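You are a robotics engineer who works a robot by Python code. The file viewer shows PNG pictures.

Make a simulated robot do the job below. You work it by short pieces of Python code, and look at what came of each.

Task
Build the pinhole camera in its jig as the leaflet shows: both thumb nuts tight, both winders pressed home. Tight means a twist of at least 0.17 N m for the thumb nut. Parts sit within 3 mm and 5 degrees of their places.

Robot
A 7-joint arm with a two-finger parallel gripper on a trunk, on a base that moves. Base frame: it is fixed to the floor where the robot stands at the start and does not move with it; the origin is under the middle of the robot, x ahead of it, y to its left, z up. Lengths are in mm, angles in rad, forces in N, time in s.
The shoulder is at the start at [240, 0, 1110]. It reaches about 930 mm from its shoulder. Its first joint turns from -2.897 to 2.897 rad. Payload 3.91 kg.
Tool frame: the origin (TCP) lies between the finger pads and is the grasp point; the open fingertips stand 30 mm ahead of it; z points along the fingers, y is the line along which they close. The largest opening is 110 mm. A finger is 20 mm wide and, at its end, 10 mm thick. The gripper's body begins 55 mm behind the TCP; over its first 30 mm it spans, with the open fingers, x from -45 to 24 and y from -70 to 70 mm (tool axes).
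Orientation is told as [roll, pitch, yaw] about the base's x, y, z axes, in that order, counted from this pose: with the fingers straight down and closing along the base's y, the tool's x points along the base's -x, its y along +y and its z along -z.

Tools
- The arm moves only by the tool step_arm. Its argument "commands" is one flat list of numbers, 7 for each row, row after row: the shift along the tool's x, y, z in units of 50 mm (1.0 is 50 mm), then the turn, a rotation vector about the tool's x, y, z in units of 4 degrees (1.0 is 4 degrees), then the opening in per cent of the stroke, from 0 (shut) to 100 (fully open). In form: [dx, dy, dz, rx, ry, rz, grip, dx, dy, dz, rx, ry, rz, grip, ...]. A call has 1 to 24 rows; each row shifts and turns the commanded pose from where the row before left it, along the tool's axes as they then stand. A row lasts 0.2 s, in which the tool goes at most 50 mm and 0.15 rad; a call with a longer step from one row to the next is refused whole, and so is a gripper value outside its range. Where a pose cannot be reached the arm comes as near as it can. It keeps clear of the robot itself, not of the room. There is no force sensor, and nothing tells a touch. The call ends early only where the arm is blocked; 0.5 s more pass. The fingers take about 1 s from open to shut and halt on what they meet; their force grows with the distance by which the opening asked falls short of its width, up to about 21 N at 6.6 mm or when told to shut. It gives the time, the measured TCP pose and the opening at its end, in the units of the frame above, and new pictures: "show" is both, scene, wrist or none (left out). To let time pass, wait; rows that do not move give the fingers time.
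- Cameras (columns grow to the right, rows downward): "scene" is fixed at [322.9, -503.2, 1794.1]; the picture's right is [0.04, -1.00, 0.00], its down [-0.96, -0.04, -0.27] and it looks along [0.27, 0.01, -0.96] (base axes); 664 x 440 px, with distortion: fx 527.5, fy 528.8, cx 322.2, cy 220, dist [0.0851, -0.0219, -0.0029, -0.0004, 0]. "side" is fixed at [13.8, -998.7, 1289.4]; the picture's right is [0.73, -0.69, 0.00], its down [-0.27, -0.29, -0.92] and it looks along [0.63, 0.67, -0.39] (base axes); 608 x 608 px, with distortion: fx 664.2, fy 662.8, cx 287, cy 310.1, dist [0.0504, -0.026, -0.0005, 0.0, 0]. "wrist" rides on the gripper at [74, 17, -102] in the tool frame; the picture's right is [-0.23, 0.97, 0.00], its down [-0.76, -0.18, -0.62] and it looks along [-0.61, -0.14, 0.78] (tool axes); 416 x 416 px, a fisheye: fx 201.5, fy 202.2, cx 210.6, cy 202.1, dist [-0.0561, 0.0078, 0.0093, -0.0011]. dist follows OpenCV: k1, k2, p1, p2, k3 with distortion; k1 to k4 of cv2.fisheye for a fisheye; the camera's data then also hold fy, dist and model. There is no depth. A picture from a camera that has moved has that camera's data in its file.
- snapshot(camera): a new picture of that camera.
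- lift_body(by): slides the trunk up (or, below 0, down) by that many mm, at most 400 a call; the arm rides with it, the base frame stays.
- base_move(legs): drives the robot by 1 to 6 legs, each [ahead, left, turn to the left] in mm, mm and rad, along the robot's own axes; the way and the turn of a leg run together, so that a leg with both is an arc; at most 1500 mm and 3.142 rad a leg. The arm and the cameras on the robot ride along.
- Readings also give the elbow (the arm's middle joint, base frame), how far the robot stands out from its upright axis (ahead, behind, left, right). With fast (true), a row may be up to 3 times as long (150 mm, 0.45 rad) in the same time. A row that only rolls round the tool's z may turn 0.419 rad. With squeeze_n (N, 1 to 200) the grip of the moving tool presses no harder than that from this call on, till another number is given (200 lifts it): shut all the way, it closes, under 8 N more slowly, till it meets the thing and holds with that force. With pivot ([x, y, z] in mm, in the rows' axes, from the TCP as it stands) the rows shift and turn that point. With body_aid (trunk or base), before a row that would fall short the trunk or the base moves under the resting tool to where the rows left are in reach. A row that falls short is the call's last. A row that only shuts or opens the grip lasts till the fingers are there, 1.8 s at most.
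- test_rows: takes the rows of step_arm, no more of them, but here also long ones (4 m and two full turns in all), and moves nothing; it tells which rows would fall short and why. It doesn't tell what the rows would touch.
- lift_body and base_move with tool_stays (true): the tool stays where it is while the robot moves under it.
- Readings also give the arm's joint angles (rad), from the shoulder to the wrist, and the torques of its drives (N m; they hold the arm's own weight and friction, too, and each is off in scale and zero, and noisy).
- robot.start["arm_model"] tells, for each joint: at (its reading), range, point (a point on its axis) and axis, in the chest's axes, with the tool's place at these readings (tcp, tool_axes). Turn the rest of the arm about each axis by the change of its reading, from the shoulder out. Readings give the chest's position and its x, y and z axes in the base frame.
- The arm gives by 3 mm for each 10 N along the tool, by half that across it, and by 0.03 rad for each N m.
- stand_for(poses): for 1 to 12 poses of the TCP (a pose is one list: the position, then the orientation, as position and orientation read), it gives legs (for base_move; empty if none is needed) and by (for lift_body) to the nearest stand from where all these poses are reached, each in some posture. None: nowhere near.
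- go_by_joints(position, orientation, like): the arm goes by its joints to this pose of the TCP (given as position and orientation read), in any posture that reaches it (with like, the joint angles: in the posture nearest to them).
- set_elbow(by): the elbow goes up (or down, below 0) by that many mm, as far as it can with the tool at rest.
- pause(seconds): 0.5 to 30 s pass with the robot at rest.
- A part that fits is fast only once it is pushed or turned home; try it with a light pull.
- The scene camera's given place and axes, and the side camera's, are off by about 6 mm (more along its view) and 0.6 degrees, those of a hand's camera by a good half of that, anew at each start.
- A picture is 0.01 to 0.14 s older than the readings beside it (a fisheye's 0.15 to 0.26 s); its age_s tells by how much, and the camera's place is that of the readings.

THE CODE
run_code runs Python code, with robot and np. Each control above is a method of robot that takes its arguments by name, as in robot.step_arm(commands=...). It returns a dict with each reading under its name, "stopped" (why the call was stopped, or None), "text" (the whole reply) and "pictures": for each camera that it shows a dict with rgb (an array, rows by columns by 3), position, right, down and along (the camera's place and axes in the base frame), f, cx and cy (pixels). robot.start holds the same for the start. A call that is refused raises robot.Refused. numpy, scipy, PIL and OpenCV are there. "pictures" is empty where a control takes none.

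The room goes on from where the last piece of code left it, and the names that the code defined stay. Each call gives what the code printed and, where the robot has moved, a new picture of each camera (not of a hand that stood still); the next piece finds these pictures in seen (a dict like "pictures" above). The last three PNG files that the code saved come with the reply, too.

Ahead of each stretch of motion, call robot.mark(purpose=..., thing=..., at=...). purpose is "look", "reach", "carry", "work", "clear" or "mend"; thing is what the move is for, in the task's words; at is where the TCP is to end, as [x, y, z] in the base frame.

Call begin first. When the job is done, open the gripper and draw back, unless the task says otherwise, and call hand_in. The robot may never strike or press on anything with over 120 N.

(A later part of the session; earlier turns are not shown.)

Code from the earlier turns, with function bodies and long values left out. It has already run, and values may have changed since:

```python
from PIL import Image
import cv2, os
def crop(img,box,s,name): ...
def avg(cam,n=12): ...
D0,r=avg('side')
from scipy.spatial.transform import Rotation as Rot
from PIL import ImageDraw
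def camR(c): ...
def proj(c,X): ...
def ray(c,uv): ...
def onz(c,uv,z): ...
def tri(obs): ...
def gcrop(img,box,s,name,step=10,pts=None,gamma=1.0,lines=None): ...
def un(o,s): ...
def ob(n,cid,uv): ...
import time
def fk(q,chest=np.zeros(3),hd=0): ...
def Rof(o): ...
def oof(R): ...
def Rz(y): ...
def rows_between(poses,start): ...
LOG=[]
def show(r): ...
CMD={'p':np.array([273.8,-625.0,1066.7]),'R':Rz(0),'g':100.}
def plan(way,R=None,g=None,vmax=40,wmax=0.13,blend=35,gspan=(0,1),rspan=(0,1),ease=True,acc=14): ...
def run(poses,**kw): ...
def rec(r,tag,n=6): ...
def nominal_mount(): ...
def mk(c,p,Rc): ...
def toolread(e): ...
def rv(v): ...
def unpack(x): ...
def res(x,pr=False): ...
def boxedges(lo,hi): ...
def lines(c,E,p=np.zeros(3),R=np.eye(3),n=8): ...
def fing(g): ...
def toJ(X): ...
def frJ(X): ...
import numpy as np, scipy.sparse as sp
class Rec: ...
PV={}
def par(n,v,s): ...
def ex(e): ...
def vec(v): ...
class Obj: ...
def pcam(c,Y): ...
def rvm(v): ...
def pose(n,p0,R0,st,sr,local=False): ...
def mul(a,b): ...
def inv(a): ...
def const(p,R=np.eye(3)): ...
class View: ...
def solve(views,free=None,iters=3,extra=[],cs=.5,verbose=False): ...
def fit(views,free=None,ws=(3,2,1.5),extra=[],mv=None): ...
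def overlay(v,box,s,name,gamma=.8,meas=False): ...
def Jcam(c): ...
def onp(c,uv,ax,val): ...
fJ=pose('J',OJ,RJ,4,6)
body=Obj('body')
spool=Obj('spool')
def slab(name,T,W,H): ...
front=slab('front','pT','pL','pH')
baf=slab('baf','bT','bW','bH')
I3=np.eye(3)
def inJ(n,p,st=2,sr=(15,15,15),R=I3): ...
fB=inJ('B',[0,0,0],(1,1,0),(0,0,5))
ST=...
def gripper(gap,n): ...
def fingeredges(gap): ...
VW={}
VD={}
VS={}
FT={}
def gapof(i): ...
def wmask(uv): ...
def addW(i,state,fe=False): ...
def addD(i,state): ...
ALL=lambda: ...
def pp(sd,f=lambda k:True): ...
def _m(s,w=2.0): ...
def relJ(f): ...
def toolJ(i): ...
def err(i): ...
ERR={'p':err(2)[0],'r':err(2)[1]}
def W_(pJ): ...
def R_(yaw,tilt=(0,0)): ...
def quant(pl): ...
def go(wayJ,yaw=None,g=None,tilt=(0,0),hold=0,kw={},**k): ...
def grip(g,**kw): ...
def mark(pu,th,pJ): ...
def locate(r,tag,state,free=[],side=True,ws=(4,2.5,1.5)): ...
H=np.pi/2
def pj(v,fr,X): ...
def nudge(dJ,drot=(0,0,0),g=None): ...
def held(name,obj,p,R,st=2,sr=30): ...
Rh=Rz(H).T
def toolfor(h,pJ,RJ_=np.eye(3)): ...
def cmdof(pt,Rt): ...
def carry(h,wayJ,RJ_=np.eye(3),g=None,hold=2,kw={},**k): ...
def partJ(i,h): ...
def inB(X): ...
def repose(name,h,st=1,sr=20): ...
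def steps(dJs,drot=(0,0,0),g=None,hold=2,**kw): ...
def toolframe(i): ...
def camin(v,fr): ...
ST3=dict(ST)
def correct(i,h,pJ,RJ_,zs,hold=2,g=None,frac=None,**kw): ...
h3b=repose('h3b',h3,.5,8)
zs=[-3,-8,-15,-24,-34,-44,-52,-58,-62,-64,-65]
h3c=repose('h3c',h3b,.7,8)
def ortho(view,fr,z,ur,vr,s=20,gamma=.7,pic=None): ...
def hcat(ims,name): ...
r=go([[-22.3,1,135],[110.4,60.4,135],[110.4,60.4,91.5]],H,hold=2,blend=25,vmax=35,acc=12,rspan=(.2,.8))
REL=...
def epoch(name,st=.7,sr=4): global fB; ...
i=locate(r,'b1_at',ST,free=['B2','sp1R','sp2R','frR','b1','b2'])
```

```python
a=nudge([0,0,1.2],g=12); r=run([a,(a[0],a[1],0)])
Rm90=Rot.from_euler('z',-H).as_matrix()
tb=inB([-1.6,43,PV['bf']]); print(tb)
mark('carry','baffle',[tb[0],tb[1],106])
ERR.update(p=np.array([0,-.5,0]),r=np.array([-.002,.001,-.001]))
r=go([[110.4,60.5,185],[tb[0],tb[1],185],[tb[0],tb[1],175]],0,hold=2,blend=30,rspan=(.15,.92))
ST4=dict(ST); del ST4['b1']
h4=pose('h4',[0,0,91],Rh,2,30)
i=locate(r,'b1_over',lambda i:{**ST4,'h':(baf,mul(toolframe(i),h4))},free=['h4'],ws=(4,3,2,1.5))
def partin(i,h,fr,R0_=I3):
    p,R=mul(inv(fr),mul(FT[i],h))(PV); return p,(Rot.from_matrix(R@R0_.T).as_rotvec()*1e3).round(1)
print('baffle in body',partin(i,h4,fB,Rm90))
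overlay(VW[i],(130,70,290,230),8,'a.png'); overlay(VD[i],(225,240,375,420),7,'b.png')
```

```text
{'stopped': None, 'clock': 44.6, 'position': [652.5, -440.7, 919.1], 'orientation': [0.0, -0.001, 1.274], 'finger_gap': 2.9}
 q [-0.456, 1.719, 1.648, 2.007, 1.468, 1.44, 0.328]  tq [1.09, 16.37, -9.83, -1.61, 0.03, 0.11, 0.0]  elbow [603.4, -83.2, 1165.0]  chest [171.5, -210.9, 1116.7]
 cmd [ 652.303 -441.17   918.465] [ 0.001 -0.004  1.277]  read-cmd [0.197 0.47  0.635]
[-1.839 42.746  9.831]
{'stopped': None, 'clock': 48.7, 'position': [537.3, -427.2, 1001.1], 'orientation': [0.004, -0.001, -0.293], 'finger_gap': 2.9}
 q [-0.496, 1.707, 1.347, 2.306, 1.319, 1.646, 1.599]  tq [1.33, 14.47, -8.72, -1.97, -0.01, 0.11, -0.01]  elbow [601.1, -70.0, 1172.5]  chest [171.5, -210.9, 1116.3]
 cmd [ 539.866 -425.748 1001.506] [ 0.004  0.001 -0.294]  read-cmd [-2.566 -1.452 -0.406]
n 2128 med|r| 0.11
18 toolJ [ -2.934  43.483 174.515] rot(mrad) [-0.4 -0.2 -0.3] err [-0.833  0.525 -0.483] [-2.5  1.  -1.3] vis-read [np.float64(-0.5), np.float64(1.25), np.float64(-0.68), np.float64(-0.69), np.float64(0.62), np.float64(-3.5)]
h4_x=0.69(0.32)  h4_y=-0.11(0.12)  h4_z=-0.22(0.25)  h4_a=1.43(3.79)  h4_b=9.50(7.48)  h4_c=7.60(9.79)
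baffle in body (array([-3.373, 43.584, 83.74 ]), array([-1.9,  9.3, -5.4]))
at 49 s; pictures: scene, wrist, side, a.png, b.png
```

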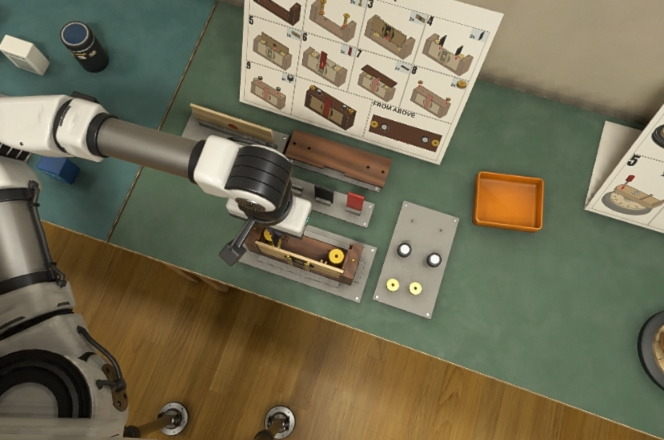

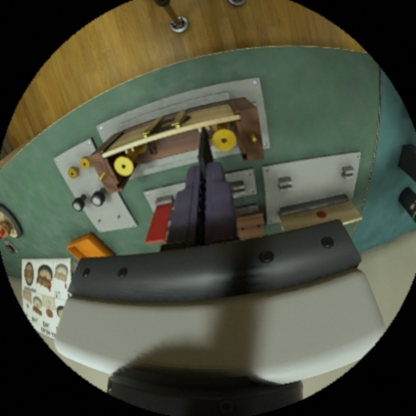

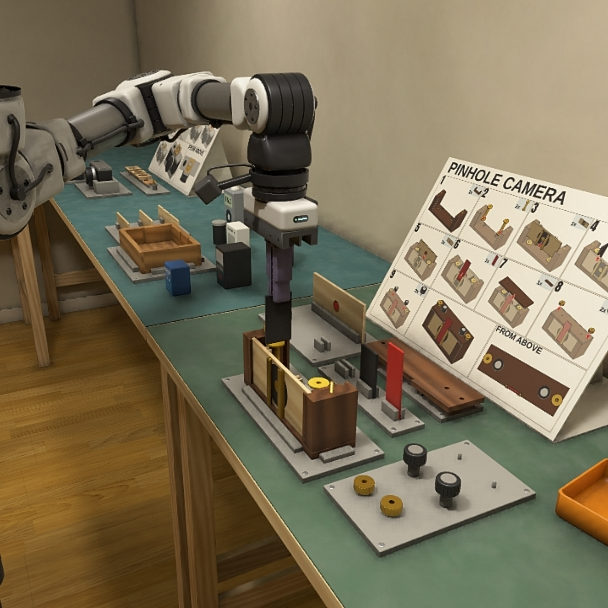

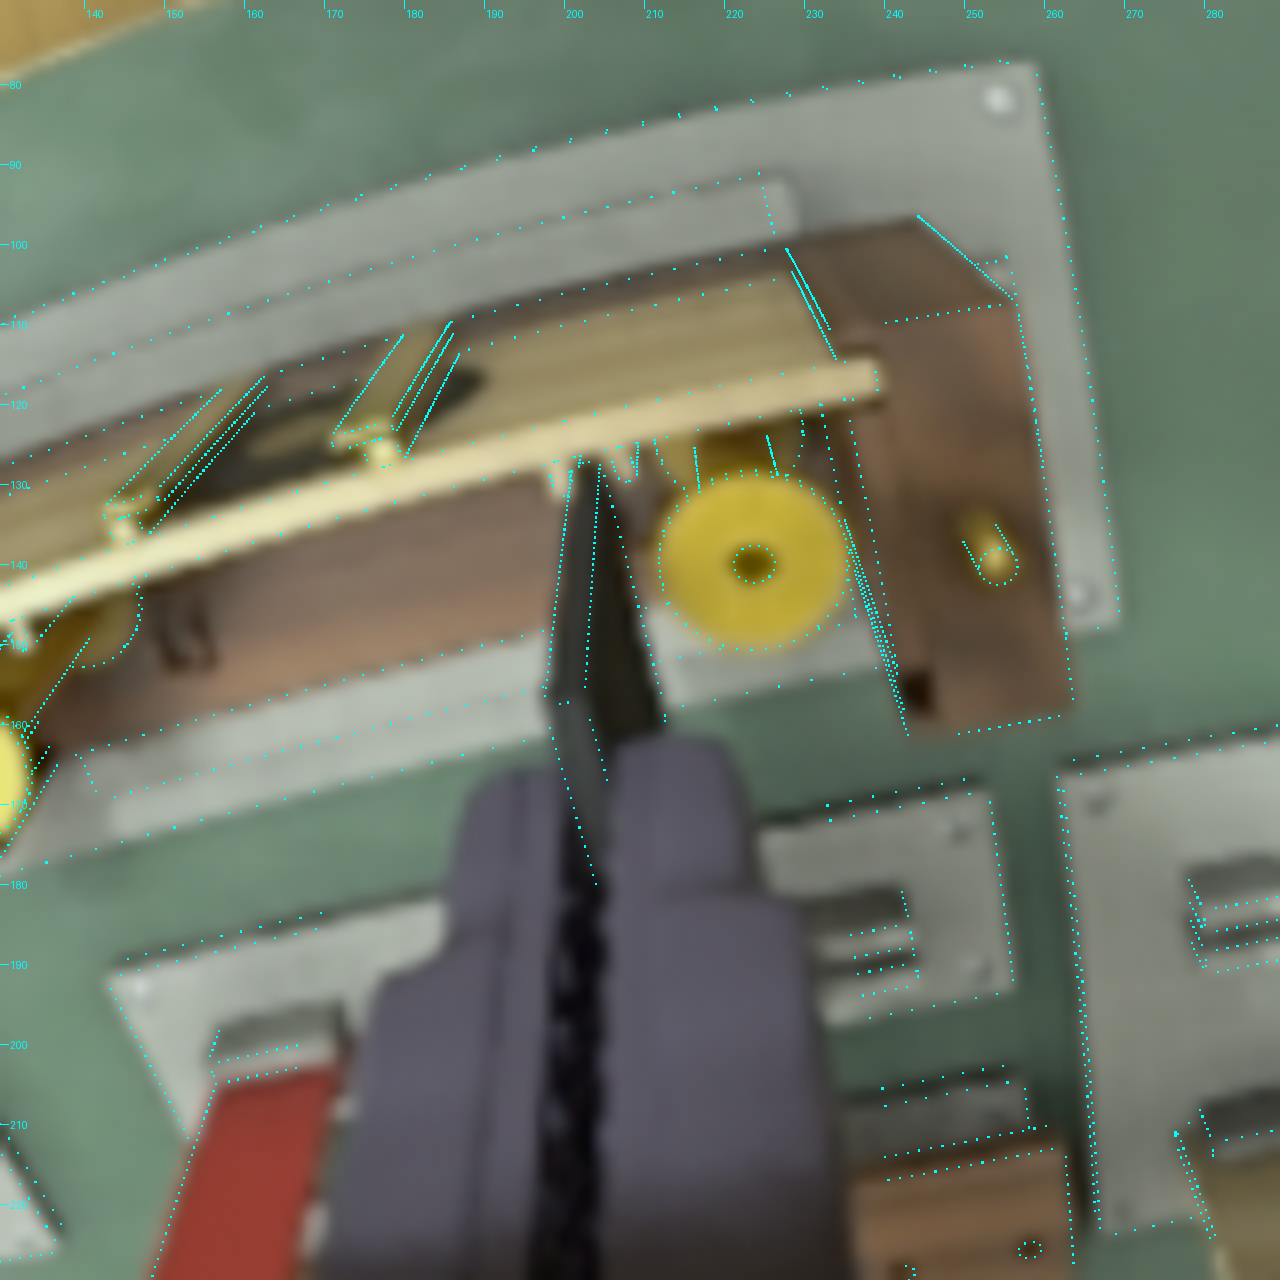

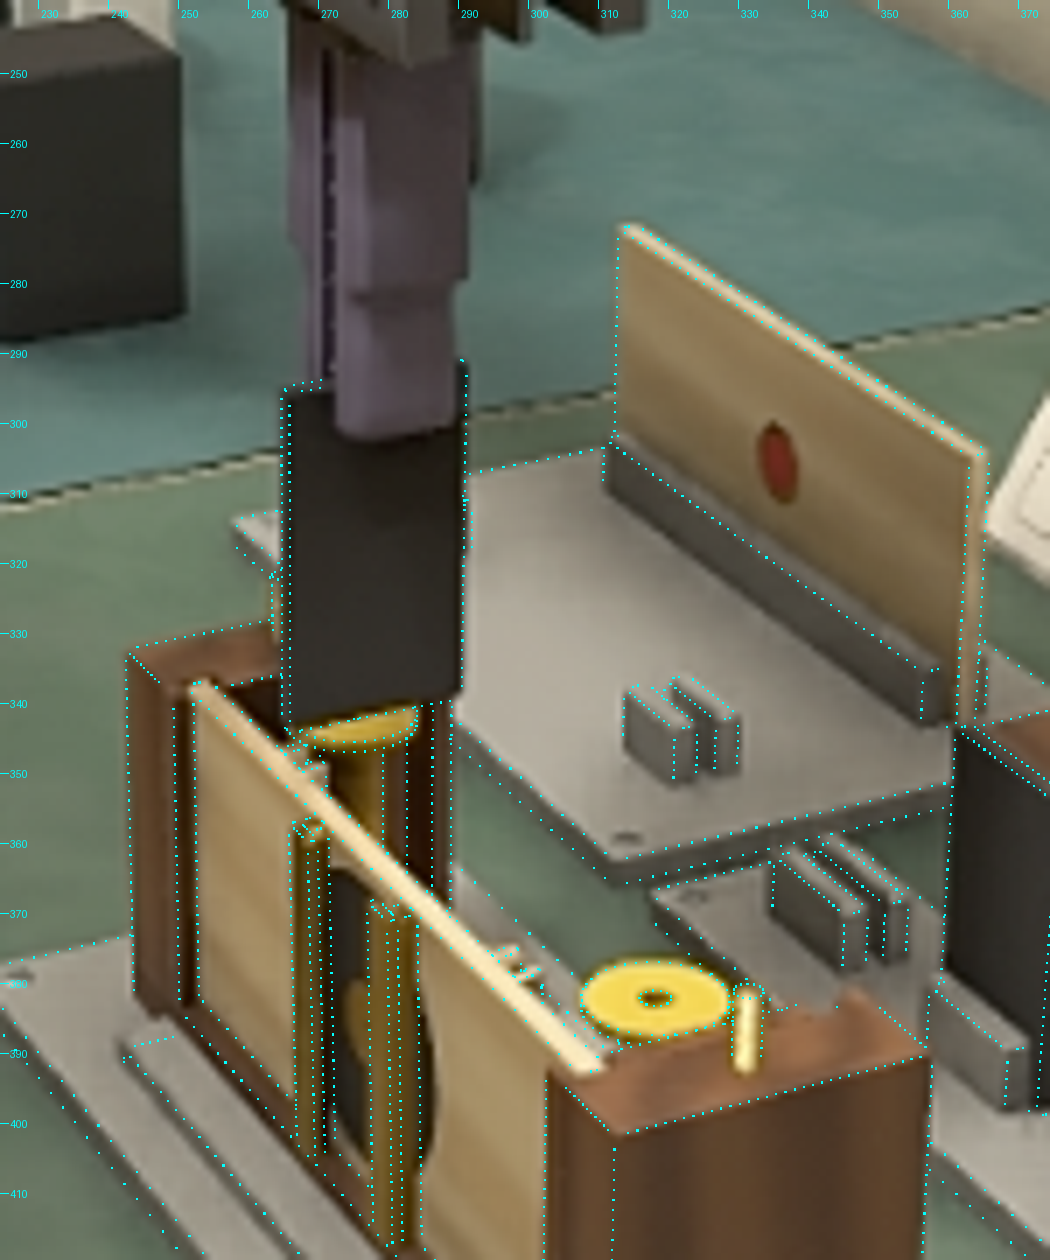

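```python
for i in(15,16):
    VW.pop(i,None); VD.pop(i,None)
for i in(8,12,13): VD[i].sig=.6
t=time.time(); sd=fit(ALL(),ws=(1.5,),mv=[VW[17],VW[18],VD[17],VD[18]]); print(time.time()-t)
pp(sd,lambda k:k[:2] in('B2','M_','J_','h4','bW','bT','bH','sh','gi','go') or k[:3]=='frR')
print(partin(18,h4,fB,Rm90))
RB=relJ(fB)[1]
tb=inB([-1.3,43.2,0])
r=correct(18,h4,tb,RB@Rm90,[82,80,78,76,74,72,70])
h4b=repose('h4b',h4,.5,10)
i=locate(r,'b1_in',lambda i:{**ST4,'h':(baf,mul(toolframe(i),h4b))},free=['h4b'])
print('baffle in body',partin(i,h4b,fB,Rm90))
overlay(VW[i],(170,100,250,180),14,'a.png'); overlay(VD[i],(235,280,325,380),12,'b.png')
```

```text
n 21788 med|r| 0.104
15.29517936706543
gi=19.75(0.06)  go=25.34(0.05)  sh=91.90(0.45)  bW=17.54(0.05)  bT=1.80(0.04)  bH=67.27(0.11)  J_x=-0.23(0.34)  J_y=-0.23(0.39)  J_z=-0.34(0.52)  J_a=2.15(0.99)  J_b=1.11(0.93)  J_c=3.02(1.19)  M_x=-0.72(0.35)  M_y=3.20(0.16)  M_z=4.03(0.43)  M_a=-4.28(0.89)  M_b=0.91(0.99)  M_c=4.96(1.19)  sht_x=-0.38(0.18)  sht_y=0.28(0.12)  sht_z=0.00(0.01)  sht_a=-1.19(1.34)  sht_b=-32.58(1.90)  sht_c=-7.80(4.55)  frR_x=0.80(0.16)  frR_y=0.25(0.18)  frR_z=0.36(0.15)  frR_a=-0.87(1.35)  frR_b=-16.00(2.41)  frR_c=0.61(1.35)  B2_x=-0.64(0.06)  B2_y=-0.53(0.10)  B2_c=0.38(0.58)  h4_x=1.00(0.46)  h4_y=-0.13(0.16)  h4_z=-0.38(0.50)  h4_a=1.61(3.90)  h4_b=12.14(7.43)  h4_c=10.38(10.12)
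(array([-3.501, 43.449, 83.856]), array([-1.4, 11.5, -8.4]))
{'stopped': None, 'clock': 50.6, 'position': [540.2, -427.7, 989.0], 'orientation': [0.007, -0.01, -0.284], 'finger_gap': 2.9}
 q [-0.492, 1.696, 1.384, 2.313, 1.361, 1.627, 1.588]  tq [1.17, 13.54, -8.44, -1.92, 0.04, 0.21, 0.02]  elbow [600.1, -74.7, 1168.2]  chest [171.5, -210.9, 1116.3]
 cmd [ 540.852 -426.41   987.652] [ 0.005 -0.01  -0.286]  read-cmd [-0.652 -1.29   1.348]
n 2115 med|r| 0.103
19 toolJ [ -0.557  42.108 160.966] rot(mrad) [ 2.9 -9.7  8.8] err [-0.114 -0.912  0.047] [0.3 2.4 0.2] vis-read [np.float64(-1.3), np.float64(-0.72), np.float64(0.23), np.float64(-1.53), np.float64(1.58), np.float64(-1.4)]
h4b_x=-0.26(0.19)  h4b_y=-0.06(0.12)  h4b_z=-0.07(0.26)  h4b_a=0.26(3.26)  h4b_b=2.22(4.57)  h4b_c=-1.25(6.96)
baffle in body (array([-0.138, 42.42 , 70.414]), array([1. , 4.7, 1.8]))
at 51 s; pictures: scene, wrist, side, a.png, b.png
```

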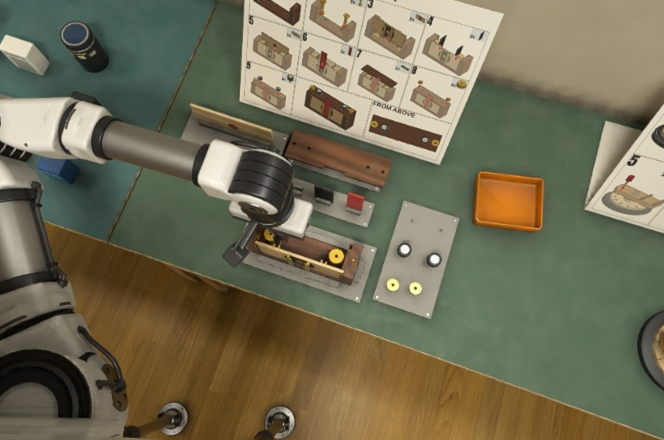

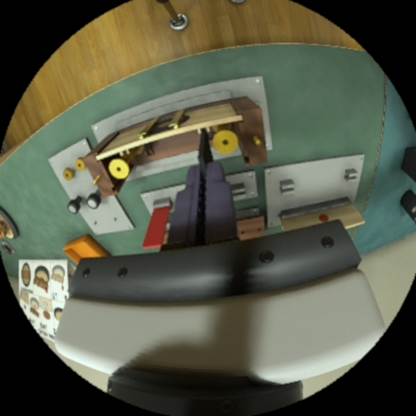

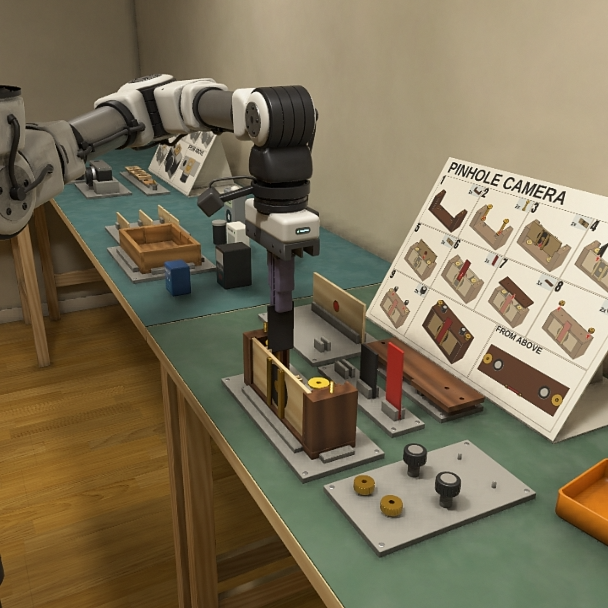

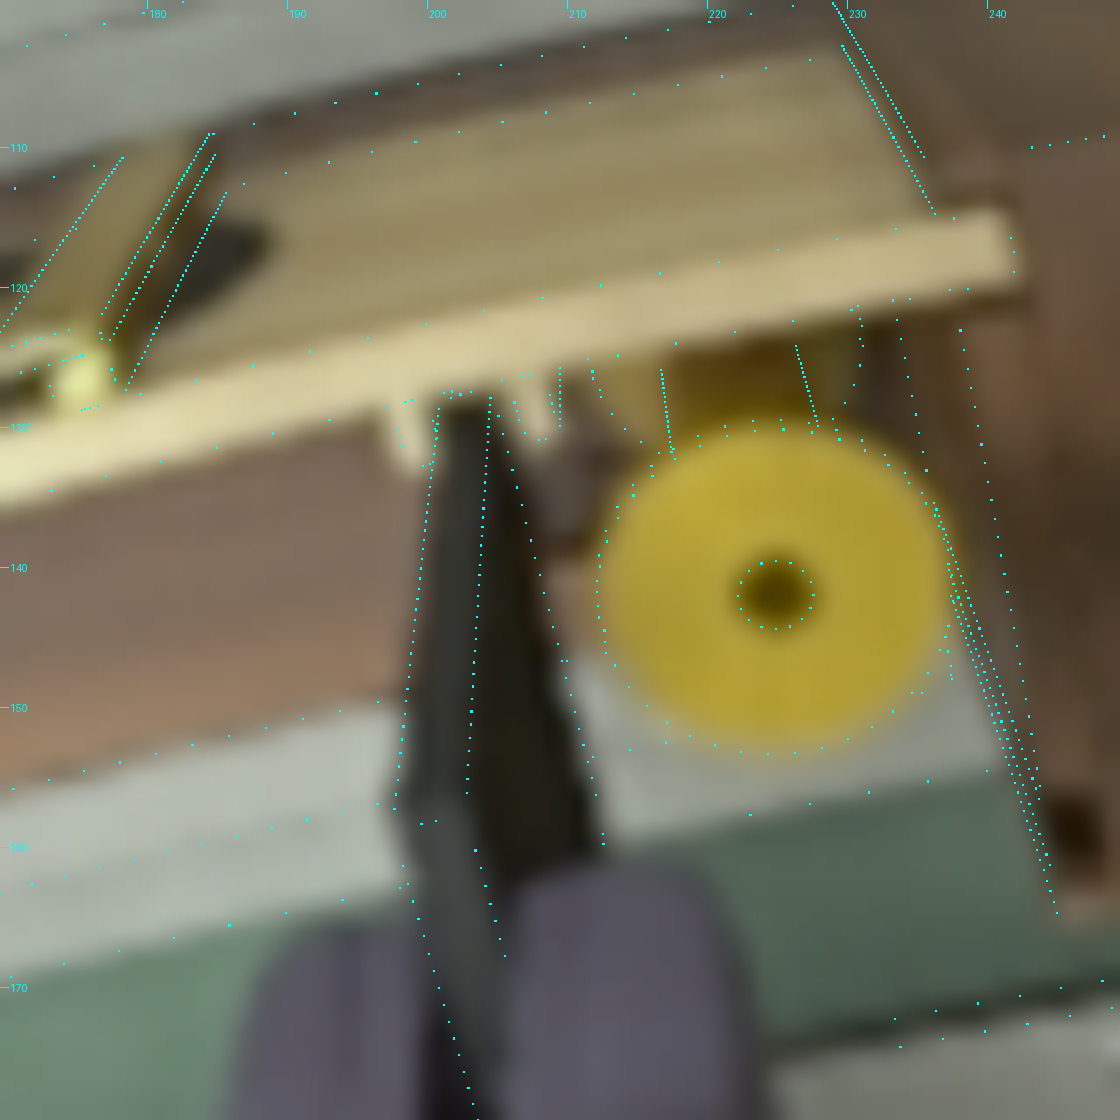

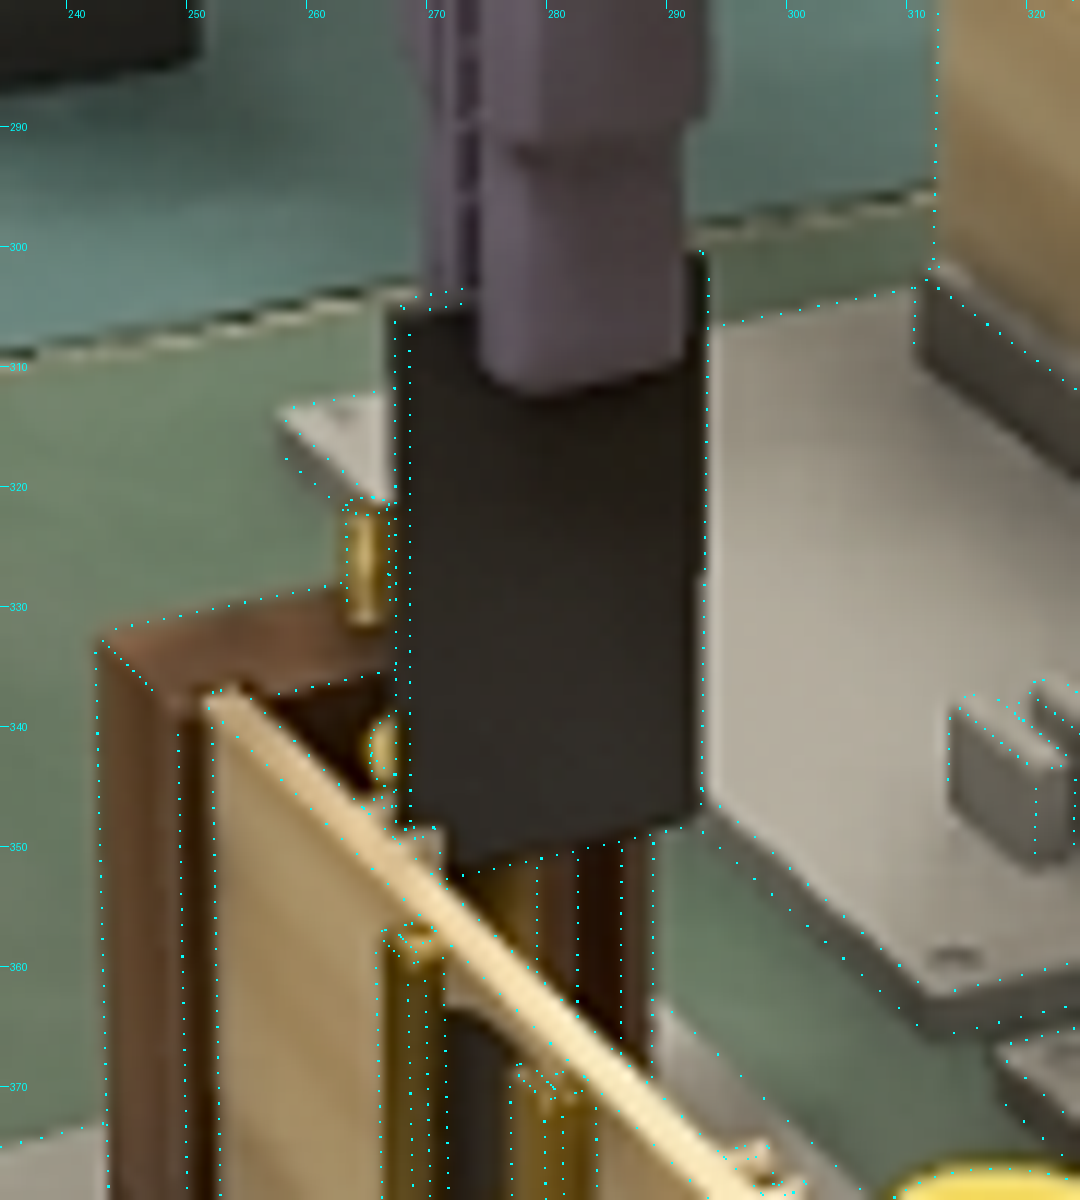

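```python
def correct(i,h,pJ,RJ_,zs,hold=2,g=None,mix=.35,**kw):
    ep,er=err(i); ep=(1-mix)*ep+mix*np.array([0,-.55,.2]); er=(1-mix)*er+mix*np.array([-.002,.001,-.0005]); pl=[]
    for k,z in enumerate(zs):
        pt,Rt=toolfor(h,[pJ[0],pJ[1],z],RJ_); p,R=fJ(PV)
        pl.append((p+R@pt-ep,Rot.from_rotvec(-er).as_matrix()@R@Rt,CMD['g'] if g is None else g))
    return run(pl+[pl[-1]]*hold,**kw)
tb=inB([-1.3,43.0,0])
r=correct(19,h4b,tb,RB@Rm90,[67,61,52,42,33,26,21,18,16.3])
h4c=repose('h4c',h4b,.4,6)
i=locate(r,'b1_low',lambda i:{**ST4,'h':(baf,mul(toolframe(i),h4c))},free=['h4c'])
print('baffle in body',partin(i,h4c,fB,Rm90))
overlay(VW[i],(160,110,270,220),10,'a.png'); overlay(VD[i],(235,300,325,400),12,'b.png')
```

```text
{'stopped': None, 'clock': 52.9, 'position': [539.4, -424.9, 933.2], 'orientation': [-0.002, -0.019, -0.287], 'finger_gap': 2.9}
 q [-0.503, 1.637, 1.527, 2.351, 1.511, 1.555, 1.576]  tq [1.07, 13.62, -8.71, -1.28, 0.0, 0.17, -0.02]  elbow [602.6, -69.8, 1141.8]  chest [171.5, -210.9, 1116.3]
 cmd [ 539.431 -425.315  933.486] [ 0.005 -0.014 -0.288]  read-cmd [-0.031  0.415 -0.286]
n 1831 med|r| 0.12
20 toolJ [ -2.282  43.566 106.244] rot(mrad) [ -1.4 -21.2   9. ] err [ 0.018  0.007 -0.504] [-5.5 -3.7  1.9] vis-read [np.float64(-2.1), np.float64(0.66), np.float64(-0.92), np.float64(-0.87), np.float64(1.07), np.float64(-0.41)]
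h4c_x=0.19(0.25)  h4c_y=0.04(0.28)  h4c_z=0.08(0.31)  h4c_a=0.79(4.27)  h4c_b=-2.50(4.80)  h4c_c=-0.22(5.80)
baffle in body (array([-1.013, 43.532, 15.613]), array([-3.9, -9.4,  2.2]))
at 53 s; pictures: scene, wrist, side, a.png, b.png
```

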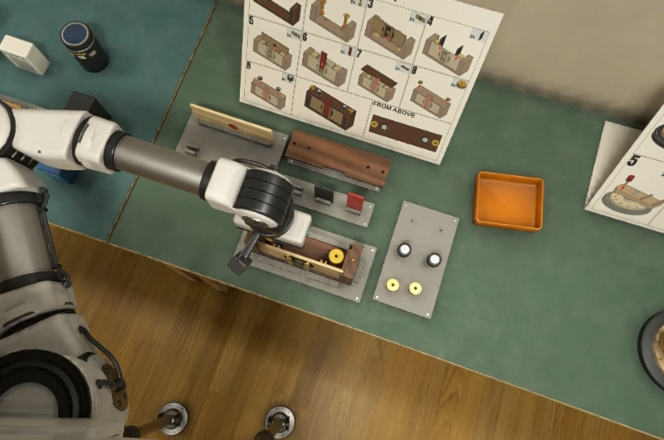

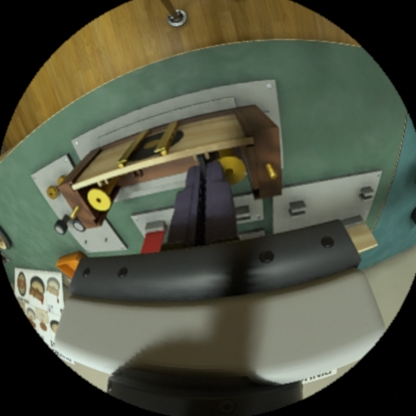

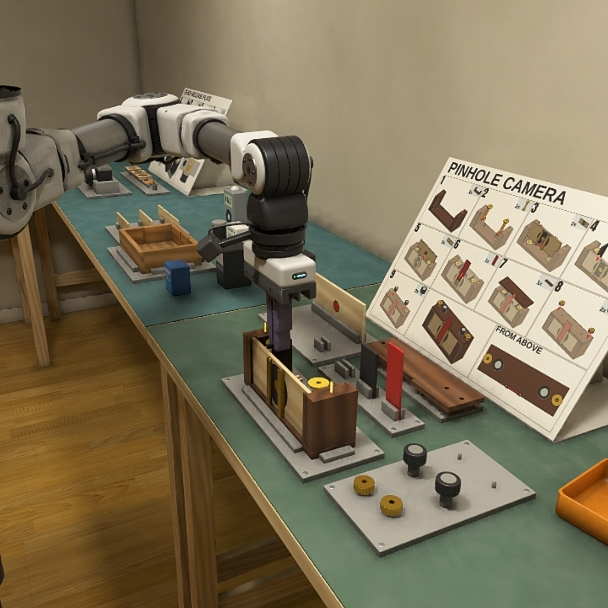

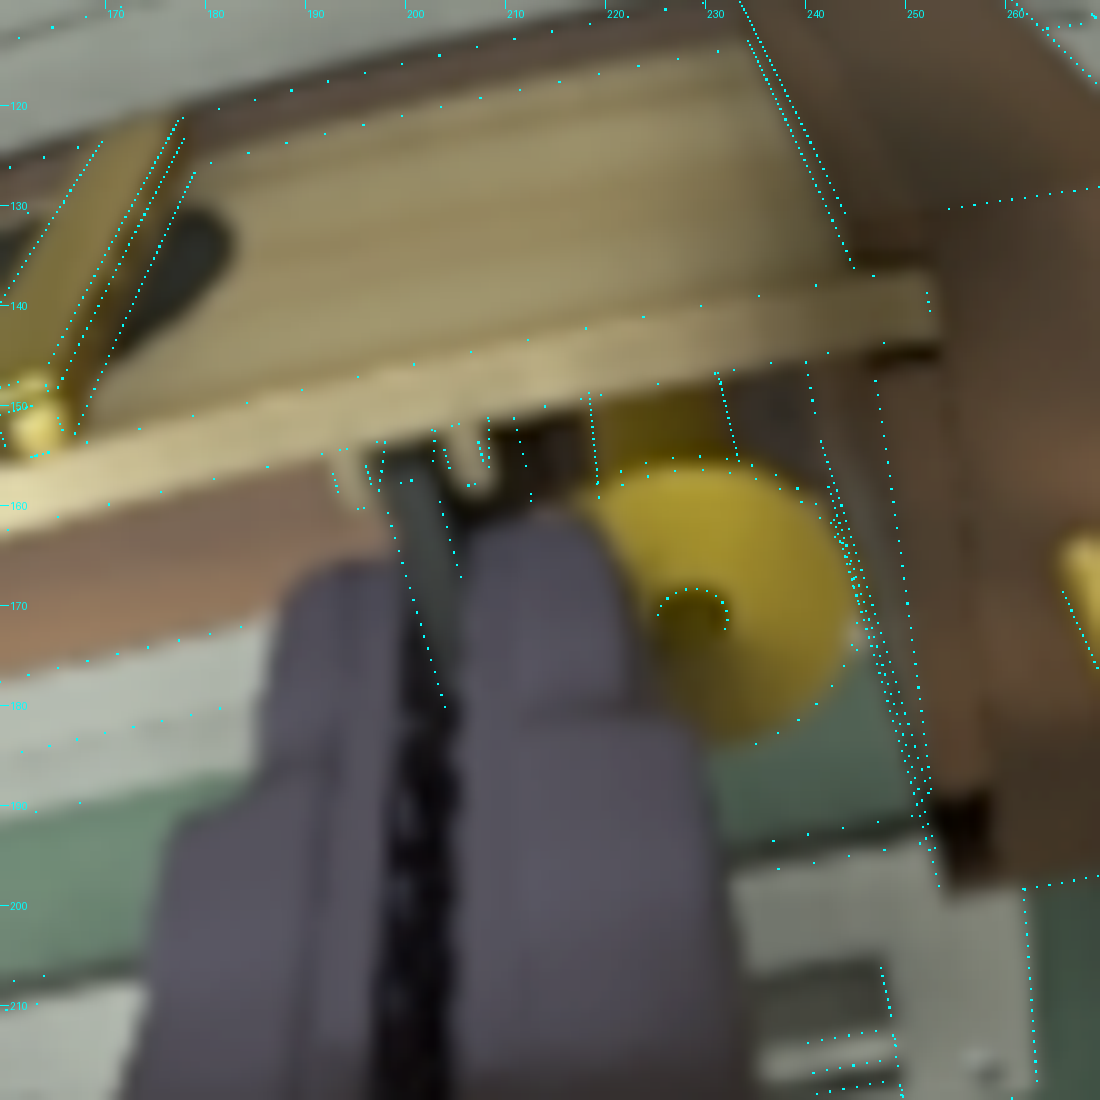

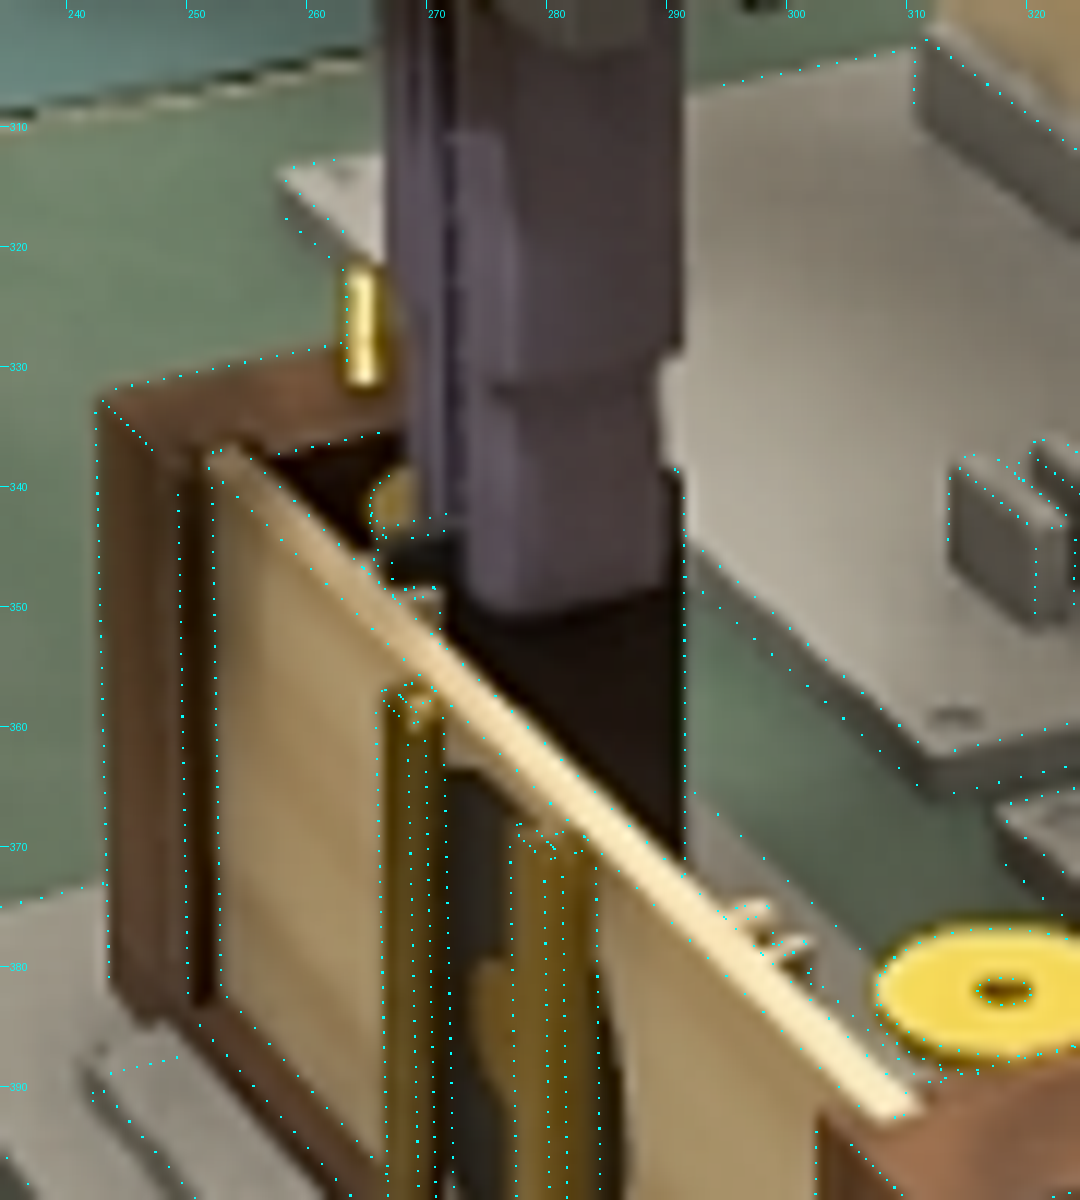

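```python
a=nudge([-.4,-.4,0]); r=run([a,(a[0],a[1],7),(a[0],a[1],7),(a[0],a[1],7)])
REL['b1']=(baf,pose('b1R',[-1.5,43,10],Rm90,(1,.7,3),(10,15,15)))
epoch('B3',.3,2)
i=locate(r,'b1_rel',ST,free=['B3','b1R'],ws=(5,3,2,1.5))
gcrop(LOG[i]['D']['rgb'],(235,300,325,400),12,'a.png',gamma=.6); overlay(VD[i],(235,300,325,400),12,'b.png')
```

```text
{'stopped': None, 'clock': 54.2, 'position': [538.9, -425.4, 933.1], 'orientation': [0.01, -0.015, -0.286], 'finger_gap': 7.9}
 q [-0.494, 1.641, 1.529, 2.347, 1.508, 1.56, 1.573]  tq [1.04, 13.99, -8.37, -1.29, 0.06, 0.16, -0.01]  elbow [604.2, -72.0, 1143.4]  chest [171.6, -210.9, 1116.3]
 cmd [ 538.932 -425.581  933.486] [ 0.005 -0.014 -0.288]  read-cmd [-0.032  0.181 -0.386]
n 1841 med|r| 0.108
21 toolJ [ -2.396  43.109 105.989] rot(mrad) [  5.9 -17.2   8.3] err [ 0.274 -0.13  -0.76 ] [ 2.6 -2.   1.3] vis-read [np.float64(-2.19), np.float64(-1.54), np.float64(-0.43), np.float64(-1.64), np.float64(1.26), np.float64(-1.03)]
b1R_x=-0.88(0.49)  b1R_y=-1.45(0.47)  b1R_z=2.01(0.61)  b1R_a=23.53(7.20)  b1R_b=0.90(9.58)  b1R_c=-9.45(8.50)  B3_x=0.01(0.06)  B3_y=0.08(0.09)  B3_c=0.73(0.63)
at 54 s; pictures: scene, wrist, side, a.png, b.png
```

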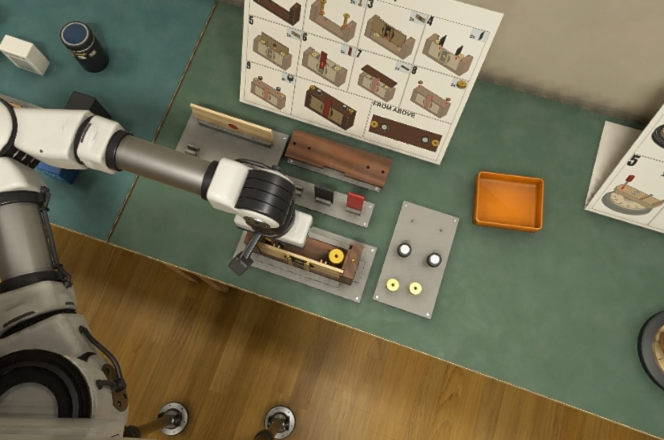

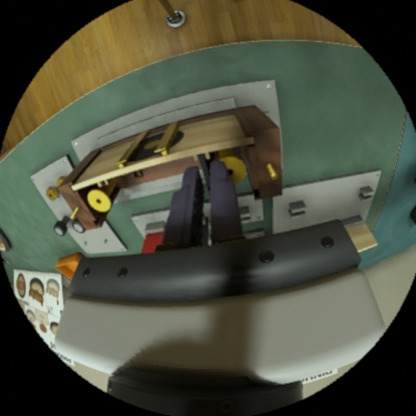

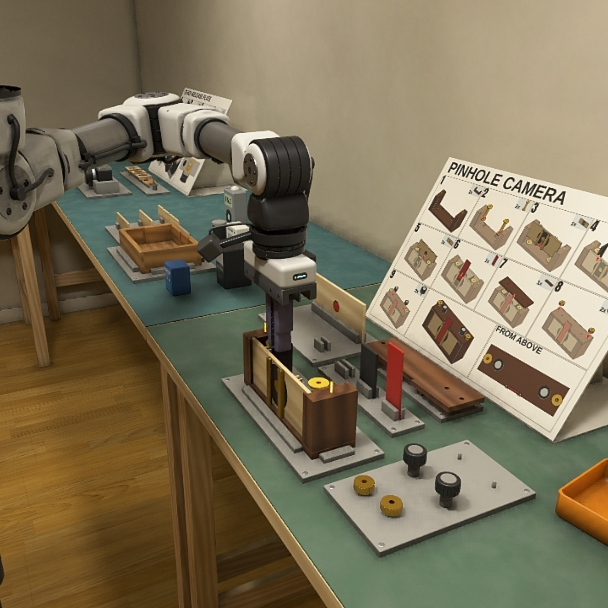

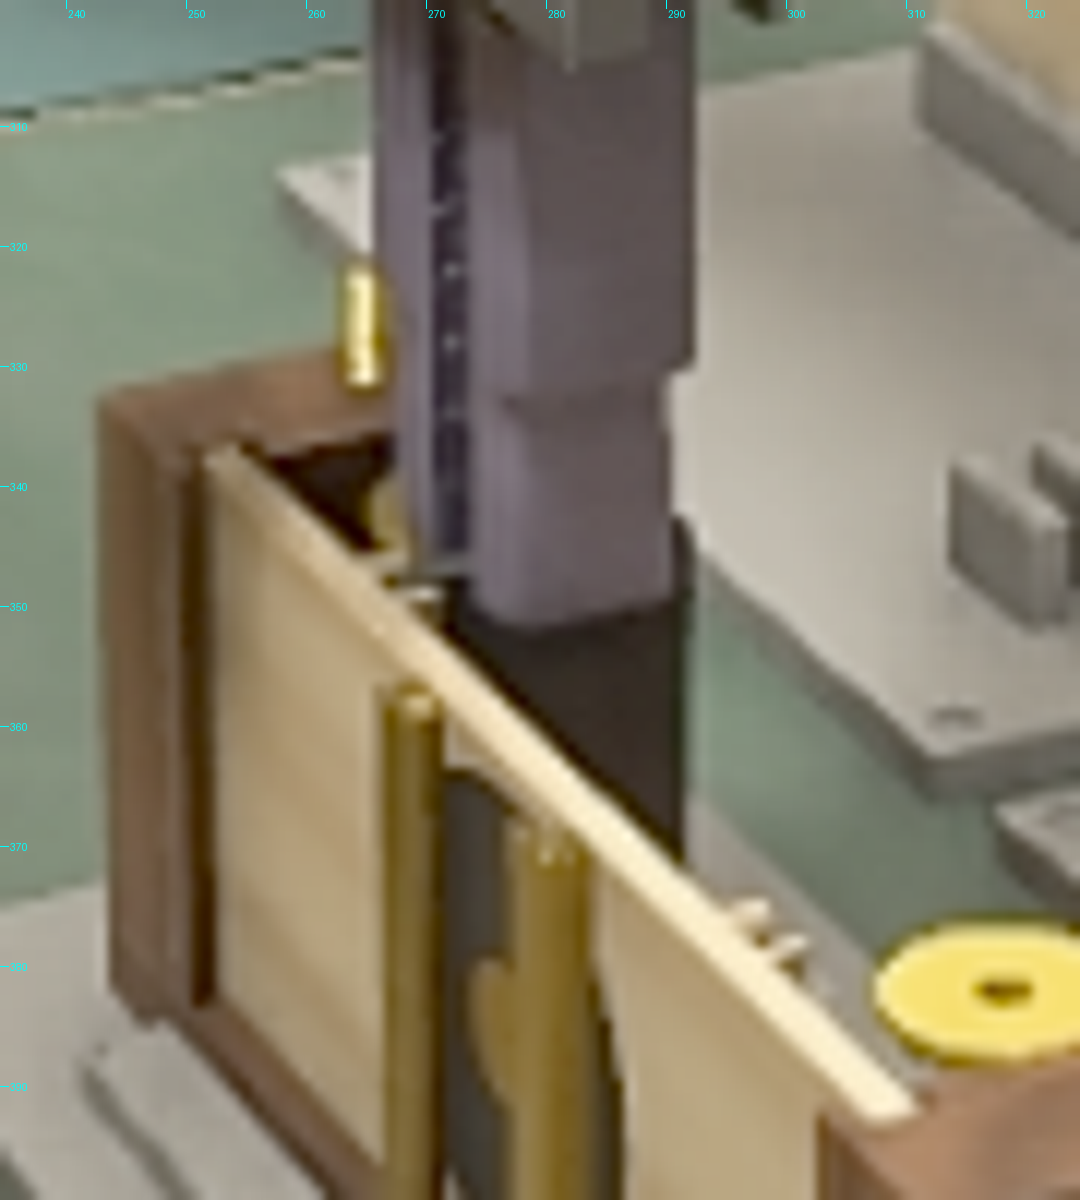

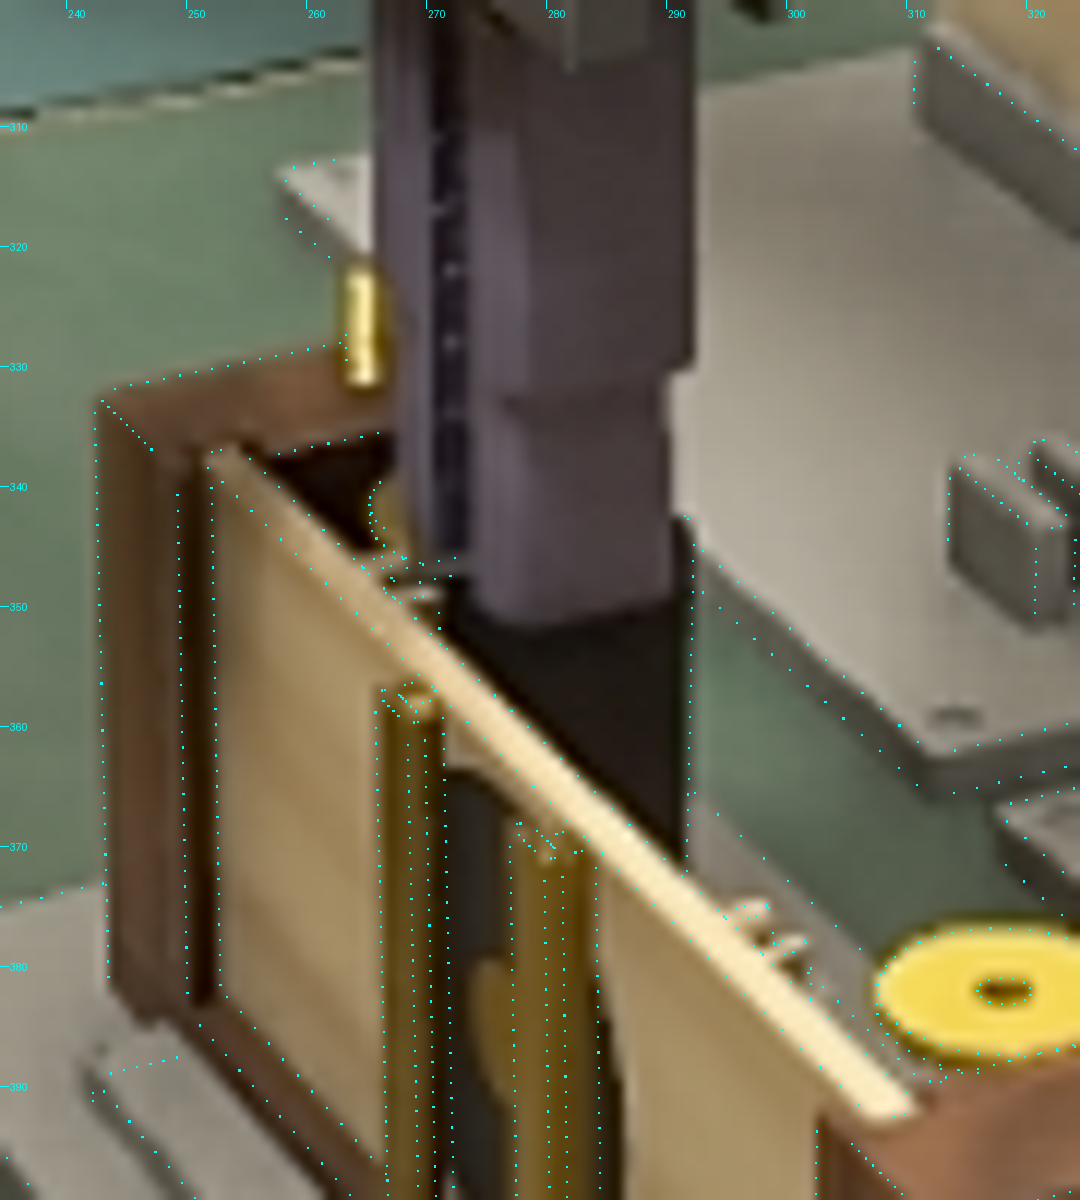

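```python
mark('reach','baffle',[110.3,0.3,91])
ERR.update(p=np.array([0,-.55,-.2]),r=np.array([-.002,.001,-.001]))
r=go([[-2.4,43,135],[110.3,0.3,135],[110.3,0.3,91.2]],H,g=18,gspan=(.3,.35),hold=2,blend=22,rspan=(.1,.88))
for k in REL['b1'][1].keys: PV[k]=0
del VW[21],VD[21]
i=locate(r,'b2_at',ST,free=['B3','b1R','b2','sht','frR'],ws=(3,2,1.5))
print(relJ(fB)[0],relJ(mul(ST['b2'][1],const([0,0,64])))[0])
overlay(VW[i],(260,60,400,230),8,'a.png'); overlay(VD[i],(225,280,415,460),7,'b.png')
```

```text
{'stopped': None, 'clock': 58.3, 'position': [635.0, -498.3, 918.1], 'orientation': [0.002, -0.002, 1.279], 'finger_gap': 19.9}
 q [-0.297, 1.681, 1.632, 1.937, 1.489, 1.48, 0.229]  tq [1.0, 17.54, -10.3, -1.12, -0.02, 0.15, 0.02]  elbow [623.2, -142.4, 1154.5]  chest [169.6, -210.4, 1118.1]
 cmd [ 634.604 -498.812  917.873] [ 0.001 -0.004  1.277]  read-cmd [0.396 0.512 0.227]
n 2009 med|r| 0.114
22 toolJ [110.855   0.211  90.757] rot(mrad) [   0.8   -4.  1574.4] err [ 0.505 -0.795 -0.644] [2.  0.6 2.6] vis-read [np.float64(-1.12), np.float64(-0.89), np.float64(-1.04), np.float64(1.44), np.float64(-0.37), np.float64(0.5)]
b2_x=0.03(0.17)  b2_y=0.53(0.17)  b2_z=0.00(0.01)  b2_a=0.26(1.89)  b2_b=-7.16(3.10)  b2_c=4.47(4.24)  sht_x=-1.31(0.31)  sht_y=-0.35(0.14)  sht_z=0.00(0.01)  sht_a=-1.74(1.55)  sht_b=-18.22(3.55)  sht_c=-0.70(6.01)  frR_x=0.73(0.21)  frR_y=-0.02(0.37)  frR_z=0.59(0.12)  frR_a=-0.47(1.64)  frR_b=-14.88(3.39)  frR_c=1.10(1.84)  b1R_x=0.11(0.55)  b1R_y=-0.06(0.63)  b1R_z=0.03(1.11)  b1R_a=1.93(9.71)  b1R_b=8.40(10.18)  b1R_c=-6.63(14.05)  B3_x=-0.15(0.06)  B3_y=-0.00(0.09)  B3_c=-0.60(0.63)
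[-0.514 -0.246  0.   ] [110.177   0.508  63.998]
at 58 s; pictures: scene, wrist, side, a.png, b.png
```

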